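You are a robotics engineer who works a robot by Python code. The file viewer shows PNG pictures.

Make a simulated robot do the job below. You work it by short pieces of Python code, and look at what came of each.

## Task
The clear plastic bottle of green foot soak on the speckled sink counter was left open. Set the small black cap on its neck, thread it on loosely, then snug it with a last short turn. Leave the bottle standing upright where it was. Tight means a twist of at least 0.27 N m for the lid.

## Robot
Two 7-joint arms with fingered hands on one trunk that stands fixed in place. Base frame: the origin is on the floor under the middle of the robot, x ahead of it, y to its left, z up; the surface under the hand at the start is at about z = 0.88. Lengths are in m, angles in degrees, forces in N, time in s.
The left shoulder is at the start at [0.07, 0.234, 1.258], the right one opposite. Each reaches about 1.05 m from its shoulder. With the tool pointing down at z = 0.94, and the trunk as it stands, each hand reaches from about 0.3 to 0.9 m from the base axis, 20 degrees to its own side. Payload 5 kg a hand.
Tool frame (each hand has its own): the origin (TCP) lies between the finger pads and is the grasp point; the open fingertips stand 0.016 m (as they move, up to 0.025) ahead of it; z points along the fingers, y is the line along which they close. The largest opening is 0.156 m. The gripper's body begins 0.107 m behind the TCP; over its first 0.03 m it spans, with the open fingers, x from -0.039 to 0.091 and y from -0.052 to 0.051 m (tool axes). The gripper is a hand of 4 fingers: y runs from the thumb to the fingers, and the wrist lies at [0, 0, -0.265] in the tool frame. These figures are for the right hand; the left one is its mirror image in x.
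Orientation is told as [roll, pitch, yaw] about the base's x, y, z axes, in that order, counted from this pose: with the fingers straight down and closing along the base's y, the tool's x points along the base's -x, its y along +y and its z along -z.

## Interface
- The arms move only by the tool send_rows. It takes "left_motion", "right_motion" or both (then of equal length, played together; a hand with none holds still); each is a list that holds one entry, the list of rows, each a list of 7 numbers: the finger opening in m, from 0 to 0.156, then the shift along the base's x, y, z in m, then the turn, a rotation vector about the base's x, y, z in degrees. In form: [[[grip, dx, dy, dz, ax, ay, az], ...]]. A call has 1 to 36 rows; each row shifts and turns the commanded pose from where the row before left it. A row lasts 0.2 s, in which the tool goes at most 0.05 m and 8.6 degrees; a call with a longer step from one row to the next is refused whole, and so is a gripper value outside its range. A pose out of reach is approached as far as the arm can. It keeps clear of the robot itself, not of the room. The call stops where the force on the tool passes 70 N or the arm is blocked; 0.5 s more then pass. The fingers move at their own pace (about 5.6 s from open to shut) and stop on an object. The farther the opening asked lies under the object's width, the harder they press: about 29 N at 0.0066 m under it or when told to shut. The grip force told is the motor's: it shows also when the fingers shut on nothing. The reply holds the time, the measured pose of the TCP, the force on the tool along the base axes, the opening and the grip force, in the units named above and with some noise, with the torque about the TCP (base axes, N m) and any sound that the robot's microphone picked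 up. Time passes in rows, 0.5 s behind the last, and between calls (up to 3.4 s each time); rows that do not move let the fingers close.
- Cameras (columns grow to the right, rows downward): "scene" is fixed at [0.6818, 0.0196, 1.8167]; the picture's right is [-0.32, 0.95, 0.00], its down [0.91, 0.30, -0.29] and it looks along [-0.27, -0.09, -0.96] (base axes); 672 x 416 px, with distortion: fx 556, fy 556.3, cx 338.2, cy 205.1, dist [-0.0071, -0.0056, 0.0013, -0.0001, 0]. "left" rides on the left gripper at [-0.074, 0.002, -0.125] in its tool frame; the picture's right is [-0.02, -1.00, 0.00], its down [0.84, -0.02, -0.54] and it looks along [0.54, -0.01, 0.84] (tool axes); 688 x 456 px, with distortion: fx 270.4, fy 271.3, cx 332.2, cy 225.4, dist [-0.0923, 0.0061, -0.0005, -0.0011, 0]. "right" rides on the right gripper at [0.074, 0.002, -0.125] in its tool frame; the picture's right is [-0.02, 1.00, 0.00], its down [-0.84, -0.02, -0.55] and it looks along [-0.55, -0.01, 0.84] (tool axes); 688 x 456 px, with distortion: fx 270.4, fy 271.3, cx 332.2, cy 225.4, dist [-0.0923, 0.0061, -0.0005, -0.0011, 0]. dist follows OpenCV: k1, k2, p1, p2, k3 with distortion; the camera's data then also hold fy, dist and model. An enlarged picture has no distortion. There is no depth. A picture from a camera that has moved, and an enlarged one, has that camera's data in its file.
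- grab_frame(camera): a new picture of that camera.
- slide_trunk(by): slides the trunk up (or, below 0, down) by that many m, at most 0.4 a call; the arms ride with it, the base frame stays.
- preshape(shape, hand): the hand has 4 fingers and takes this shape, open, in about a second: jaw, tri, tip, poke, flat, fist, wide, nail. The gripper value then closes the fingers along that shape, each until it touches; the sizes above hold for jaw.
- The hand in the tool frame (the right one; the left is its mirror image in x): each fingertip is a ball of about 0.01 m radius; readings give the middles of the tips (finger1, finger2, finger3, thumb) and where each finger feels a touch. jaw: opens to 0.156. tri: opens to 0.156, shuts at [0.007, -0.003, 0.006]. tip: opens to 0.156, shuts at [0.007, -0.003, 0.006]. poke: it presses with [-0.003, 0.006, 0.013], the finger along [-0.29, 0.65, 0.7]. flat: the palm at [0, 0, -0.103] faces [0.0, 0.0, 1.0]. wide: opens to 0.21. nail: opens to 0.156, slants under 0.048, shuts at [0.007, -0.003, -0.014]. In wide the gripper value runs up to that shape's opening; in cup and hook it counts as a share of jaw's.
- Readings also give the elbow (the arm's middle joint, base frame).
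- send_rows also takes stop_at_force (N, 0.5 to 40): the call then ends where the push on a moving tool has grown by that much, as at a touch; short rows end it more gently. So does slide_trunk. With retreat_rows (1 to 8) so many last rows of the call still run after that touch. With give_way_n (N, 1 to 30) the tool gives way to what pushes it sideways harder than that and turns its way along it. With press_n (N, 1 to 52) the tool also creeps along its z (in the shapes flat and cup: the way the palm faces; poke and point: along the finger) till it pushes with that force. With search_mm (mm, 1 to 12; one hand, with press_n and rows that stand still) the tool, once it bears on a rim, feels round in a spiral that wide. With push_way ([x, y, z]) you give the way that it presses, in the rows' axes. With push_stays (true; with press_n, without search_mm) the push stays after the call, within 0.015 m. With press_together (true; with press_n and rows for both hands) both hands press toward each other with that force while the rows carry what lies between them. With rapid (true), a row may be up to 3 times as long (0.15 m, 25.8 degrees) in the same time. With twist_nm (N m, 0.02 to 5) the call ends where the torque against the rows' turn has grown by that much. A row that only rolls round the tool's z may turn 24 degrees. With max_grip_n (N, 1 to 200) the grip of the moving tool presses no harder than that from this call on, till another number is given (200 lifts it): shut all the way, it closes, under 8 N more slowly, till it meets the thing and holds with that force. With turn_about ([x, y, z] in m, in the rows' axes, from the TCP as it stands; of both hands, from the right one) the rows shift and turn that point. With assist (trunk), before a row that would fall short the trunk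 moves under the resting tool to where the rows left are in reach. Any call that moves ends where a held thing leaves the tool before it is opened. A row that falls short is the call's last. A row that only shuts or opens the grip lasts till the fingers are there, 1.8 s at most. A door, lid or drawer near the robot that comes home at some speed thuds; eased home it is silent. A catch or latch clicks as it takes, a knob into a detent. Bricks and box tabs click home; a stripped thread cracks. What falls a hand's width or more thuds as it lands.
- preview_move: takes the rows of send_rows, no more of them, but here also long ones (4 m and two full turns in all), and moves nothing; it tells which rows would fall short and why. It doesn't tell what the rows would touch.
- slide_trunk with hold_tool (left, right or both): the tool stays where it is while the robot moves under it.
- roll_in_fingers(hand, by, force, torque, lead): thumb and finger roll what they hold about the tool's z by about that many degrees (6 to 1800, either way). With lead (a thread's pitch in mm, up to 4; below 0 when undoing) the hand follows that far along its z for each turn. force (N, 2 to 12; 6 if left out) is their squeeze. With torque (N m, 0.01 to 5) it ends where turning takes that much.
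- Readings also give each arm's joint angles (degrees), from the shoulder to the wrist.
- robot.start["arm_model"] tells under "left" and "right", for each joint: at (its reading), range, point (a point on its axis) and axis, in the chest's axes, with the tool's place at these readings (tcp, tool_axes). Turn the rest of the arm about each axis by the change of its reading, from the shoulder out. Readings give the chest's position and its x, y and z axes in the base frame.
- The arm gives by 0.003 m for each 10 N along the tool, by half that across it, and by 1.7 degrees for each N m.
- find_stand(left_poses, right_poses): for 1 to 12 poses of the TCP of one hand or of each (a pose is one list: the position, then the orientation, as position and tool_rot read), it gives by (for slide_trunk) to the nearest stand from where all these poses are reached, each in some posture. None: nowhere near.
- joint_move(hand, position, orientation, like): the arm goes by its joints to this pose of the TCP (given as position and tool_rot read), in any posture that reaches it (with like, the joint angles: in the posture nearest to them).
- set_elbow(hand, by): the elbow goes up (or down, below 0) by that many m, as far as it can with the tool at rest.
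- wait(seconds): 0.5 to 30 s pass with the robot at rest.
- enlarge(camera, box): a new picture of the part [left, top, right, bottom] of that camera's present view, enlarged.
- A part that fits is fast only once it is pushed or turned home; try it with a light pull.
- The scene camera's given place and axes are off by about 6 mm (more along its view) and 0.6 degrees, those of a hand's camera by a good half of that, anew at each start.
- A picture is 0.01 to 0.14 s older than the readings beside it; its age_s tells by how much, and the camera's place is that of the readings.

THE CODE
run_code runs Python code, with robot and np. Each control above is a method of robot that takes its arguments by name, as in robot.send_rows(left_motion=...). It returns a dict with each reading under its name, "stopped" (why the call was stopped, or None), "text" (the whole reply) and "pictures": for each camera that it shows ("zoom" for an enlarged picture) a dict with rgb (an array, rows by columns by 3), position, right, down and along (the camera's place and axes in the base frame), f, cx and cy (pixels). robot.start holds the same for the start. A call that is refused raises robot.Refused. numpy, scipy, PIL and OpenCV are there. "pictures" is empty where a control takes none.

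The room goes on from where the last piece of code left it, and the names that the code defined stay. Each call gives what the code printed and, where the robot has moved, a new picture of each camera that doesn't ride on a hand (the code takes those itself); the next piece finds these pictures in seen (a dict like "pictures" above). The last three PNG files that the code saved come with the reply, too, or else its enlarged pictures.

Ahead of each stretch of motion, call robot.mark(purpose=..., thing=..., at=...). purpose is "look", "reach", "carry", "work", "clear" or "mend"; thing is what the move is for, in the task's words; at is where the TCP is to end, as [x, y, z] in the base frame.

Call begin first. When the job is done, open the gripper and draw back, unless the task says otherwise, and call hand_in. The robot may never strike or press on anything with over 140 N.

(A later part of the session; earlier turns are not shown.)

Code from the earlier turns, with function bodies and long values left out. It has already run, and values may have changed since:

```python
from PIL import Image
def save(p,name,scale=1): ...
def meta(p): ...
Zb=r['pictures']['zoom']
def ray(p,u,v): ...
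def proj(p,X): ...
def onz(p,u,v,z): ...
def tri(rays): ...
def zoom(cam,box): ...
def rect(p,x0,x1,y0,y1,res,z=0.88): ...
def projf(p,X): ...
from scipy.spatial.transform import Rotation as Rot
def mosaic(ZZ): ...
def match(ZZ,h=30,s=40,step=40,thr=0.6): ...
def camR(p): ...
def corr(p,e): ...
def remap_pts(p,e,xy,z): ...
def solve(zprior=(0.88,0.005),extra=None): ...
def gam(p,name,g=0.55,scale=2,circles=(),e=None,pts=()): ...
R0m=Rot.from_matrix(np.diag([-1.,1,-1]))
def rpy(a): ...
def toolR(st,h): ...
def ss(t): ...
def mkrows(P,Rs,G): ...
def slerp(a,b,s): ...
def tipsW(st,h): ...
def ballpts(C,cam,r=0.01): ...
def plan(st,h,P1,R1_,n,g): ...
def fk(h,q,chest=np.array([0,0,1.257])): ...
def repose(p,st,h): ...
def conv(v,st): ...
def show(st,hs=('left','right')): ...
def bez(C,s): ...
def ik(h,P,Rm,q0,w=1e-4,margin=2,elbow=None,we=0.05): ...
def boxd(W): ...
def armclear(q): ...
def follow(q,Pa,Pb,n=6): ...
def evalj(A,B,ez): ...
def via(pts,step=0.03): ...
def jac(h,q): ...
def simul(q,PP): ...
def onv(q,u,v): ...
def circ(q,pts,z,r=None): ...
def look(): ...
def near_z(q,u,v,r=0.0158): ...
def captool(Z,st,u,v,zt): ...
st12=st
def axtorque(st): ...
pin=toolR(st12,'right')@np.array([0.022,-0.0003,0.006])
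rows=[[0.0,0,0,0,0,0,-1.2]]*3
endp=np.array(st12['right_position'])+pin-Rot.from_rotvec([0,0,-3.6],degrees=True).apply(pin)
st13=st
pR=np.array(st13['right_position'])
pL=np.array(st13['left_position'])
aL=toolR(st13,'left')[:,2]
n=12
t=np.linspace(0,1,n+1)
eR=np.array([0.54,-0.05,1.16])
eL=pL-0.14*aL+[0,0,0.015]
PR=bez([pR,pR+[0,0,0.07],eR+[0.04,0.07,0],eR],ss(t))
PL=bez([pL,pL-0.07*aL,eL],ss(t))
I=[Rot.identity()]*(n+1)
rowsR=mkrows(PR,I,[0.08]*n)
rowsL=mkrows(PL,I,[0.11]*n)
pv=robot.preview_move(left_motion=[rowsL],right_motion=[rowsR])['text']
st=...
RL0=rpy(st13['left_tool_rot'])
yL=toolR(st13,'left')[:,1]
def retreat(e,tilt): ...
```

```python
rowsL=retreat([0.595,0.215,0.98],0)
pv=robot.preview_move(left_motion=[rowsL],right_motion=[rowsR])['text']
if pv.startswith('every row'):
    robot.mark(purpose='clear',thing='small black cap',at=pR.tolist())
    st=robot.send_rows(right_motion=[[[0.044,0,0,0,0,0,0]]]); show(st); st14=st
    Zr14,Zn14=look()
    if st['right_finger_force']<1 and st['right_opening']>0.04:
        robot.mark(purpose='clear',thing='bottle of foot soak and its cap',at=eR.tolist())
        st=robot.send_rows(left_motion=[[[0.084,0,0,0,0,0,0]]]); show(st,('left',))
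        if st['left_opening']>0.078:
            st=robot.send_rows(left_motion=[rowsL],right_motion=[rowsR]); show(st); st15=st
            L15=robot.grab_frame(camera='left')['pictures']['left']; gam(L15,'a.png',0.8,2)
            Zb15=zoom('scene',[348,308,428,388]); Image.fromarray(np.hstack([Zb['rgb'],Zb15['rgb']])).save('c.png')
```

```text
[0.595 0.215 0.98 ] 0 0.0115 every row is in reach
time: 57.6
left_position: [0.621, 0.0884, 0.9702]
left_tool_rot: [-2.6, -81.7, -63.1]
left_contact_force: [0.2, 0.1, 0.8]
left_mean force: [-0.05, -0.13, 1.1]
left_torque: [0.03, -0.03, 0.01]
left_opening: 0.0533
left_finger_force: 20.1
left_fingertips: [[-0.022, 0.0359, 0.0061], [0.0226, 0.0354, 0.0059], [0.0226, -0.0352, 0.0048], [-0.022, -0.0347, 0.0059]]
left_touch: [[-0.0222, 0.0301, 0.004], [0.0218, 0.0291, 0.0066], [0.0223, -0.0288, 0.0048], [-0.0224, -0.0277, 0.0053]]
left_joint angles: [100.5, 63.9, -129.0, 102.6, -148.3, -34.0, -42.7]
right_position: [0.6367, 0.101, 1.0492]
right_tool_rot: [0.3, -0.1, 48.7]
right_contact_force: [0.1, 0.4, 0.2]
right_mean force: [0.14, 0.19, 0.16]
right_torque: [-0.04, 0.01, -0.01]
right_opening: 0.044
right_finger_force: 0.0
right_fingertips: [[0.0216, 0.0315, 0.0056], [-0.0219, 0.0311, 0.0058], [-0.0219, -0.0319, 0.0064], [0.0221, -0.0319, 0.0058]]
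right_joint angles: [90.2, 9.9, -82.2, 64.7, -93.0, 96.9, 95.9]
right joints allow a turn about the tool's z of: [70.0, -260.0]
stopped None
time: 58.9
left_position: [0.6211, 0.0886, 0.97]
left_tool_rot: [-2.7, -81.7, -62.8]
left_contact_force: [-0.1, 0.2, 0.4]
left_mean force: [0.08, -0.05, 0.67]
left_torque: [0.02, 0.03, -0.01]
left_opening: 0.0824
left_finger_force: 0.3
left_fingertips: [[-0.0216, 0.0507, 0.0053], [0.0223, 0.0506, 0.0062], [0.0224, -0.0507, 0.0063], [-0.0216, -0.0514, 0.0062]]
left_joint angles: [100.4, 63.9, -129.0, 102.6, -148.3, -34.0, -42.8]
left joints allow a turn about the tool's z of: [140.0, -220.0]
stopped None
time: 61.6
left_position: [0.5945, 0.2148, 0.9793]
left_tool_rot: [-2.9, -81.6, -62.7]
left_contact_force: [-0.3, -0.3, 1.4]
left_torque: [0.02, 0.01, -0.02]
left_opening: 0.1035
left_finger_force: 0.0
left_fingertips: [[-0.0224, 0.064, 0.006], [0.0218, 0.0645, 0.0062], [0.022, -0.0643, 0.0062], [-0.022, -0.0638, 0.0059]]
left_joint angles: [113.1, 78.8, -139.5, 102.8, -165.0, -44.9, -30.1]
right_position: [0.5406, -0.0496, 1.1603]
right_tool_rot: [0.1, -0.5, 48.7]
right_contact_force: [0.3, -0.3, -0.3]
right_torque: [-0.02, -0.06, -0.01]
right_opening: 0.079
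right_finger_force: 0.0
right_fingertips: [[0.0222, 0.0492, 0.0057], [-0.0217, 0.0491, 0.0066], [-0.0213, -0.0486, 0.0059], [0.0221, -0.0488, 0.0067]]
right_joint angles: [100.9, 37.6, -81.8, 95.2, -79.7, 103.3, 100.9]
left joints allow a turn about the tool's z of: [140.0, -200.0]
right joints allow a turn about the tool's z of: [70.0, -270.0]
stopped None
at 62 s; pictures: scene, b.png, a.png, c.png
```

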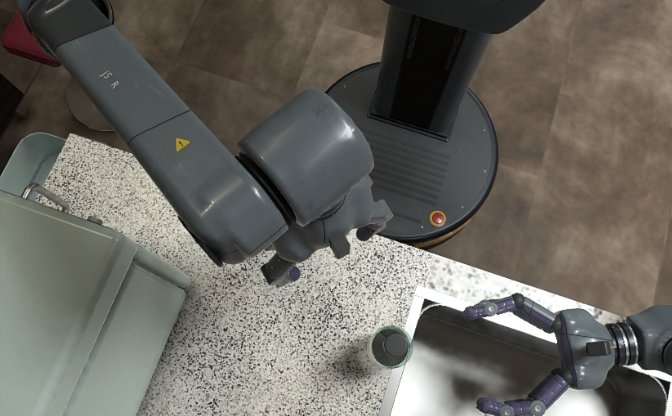

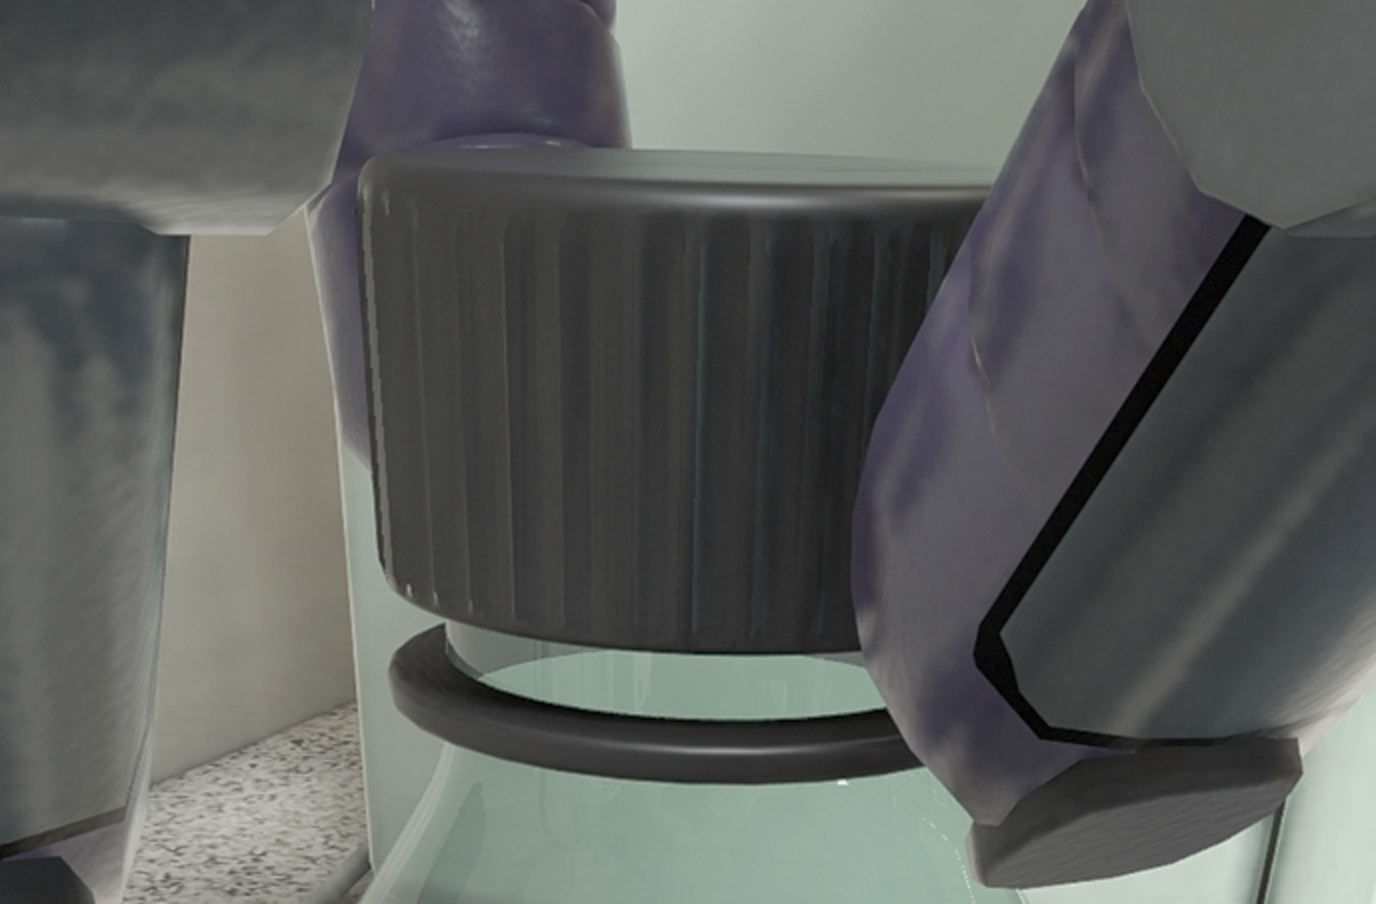

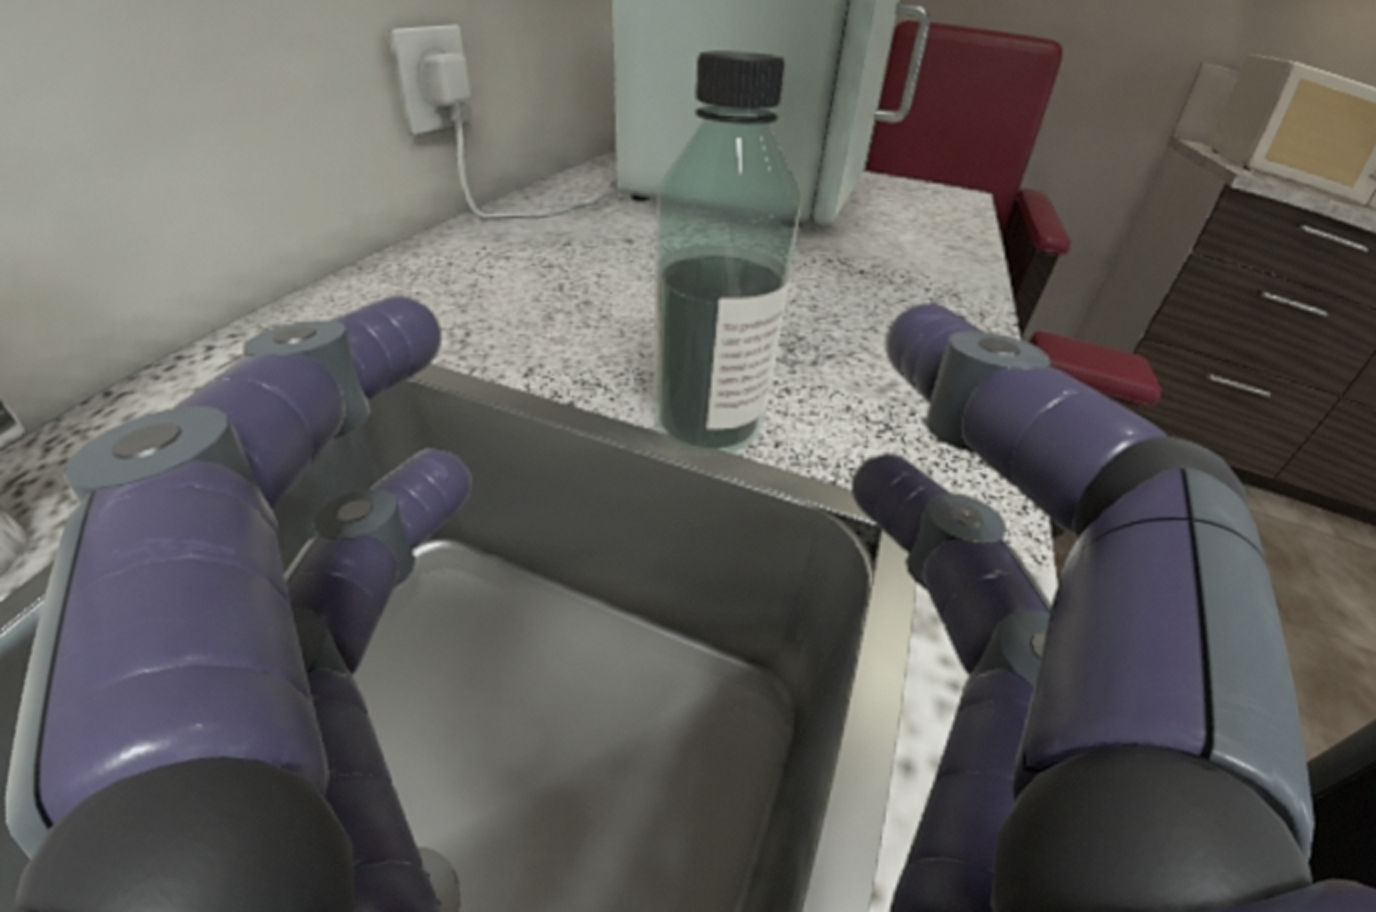

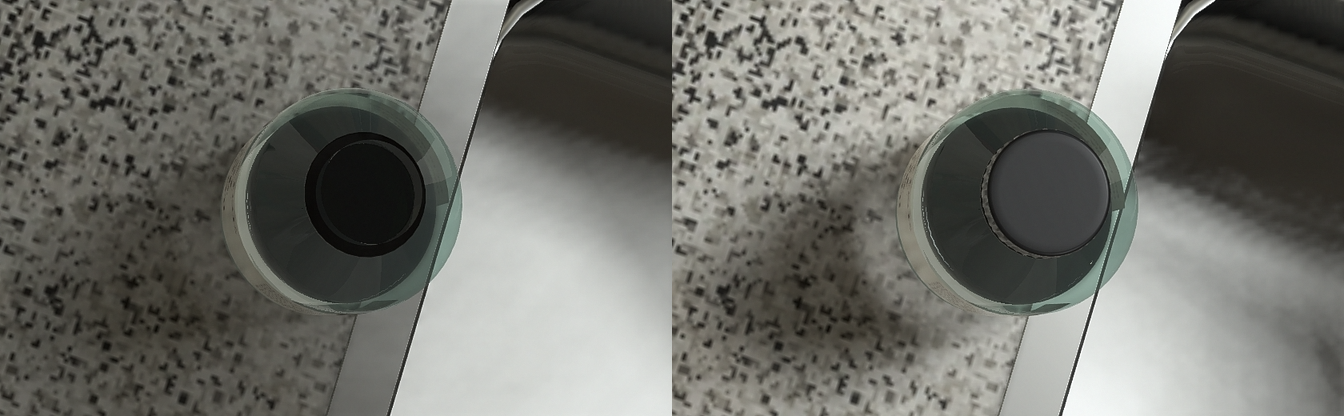

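Request:
hand_in()

```text
Handed in.
```

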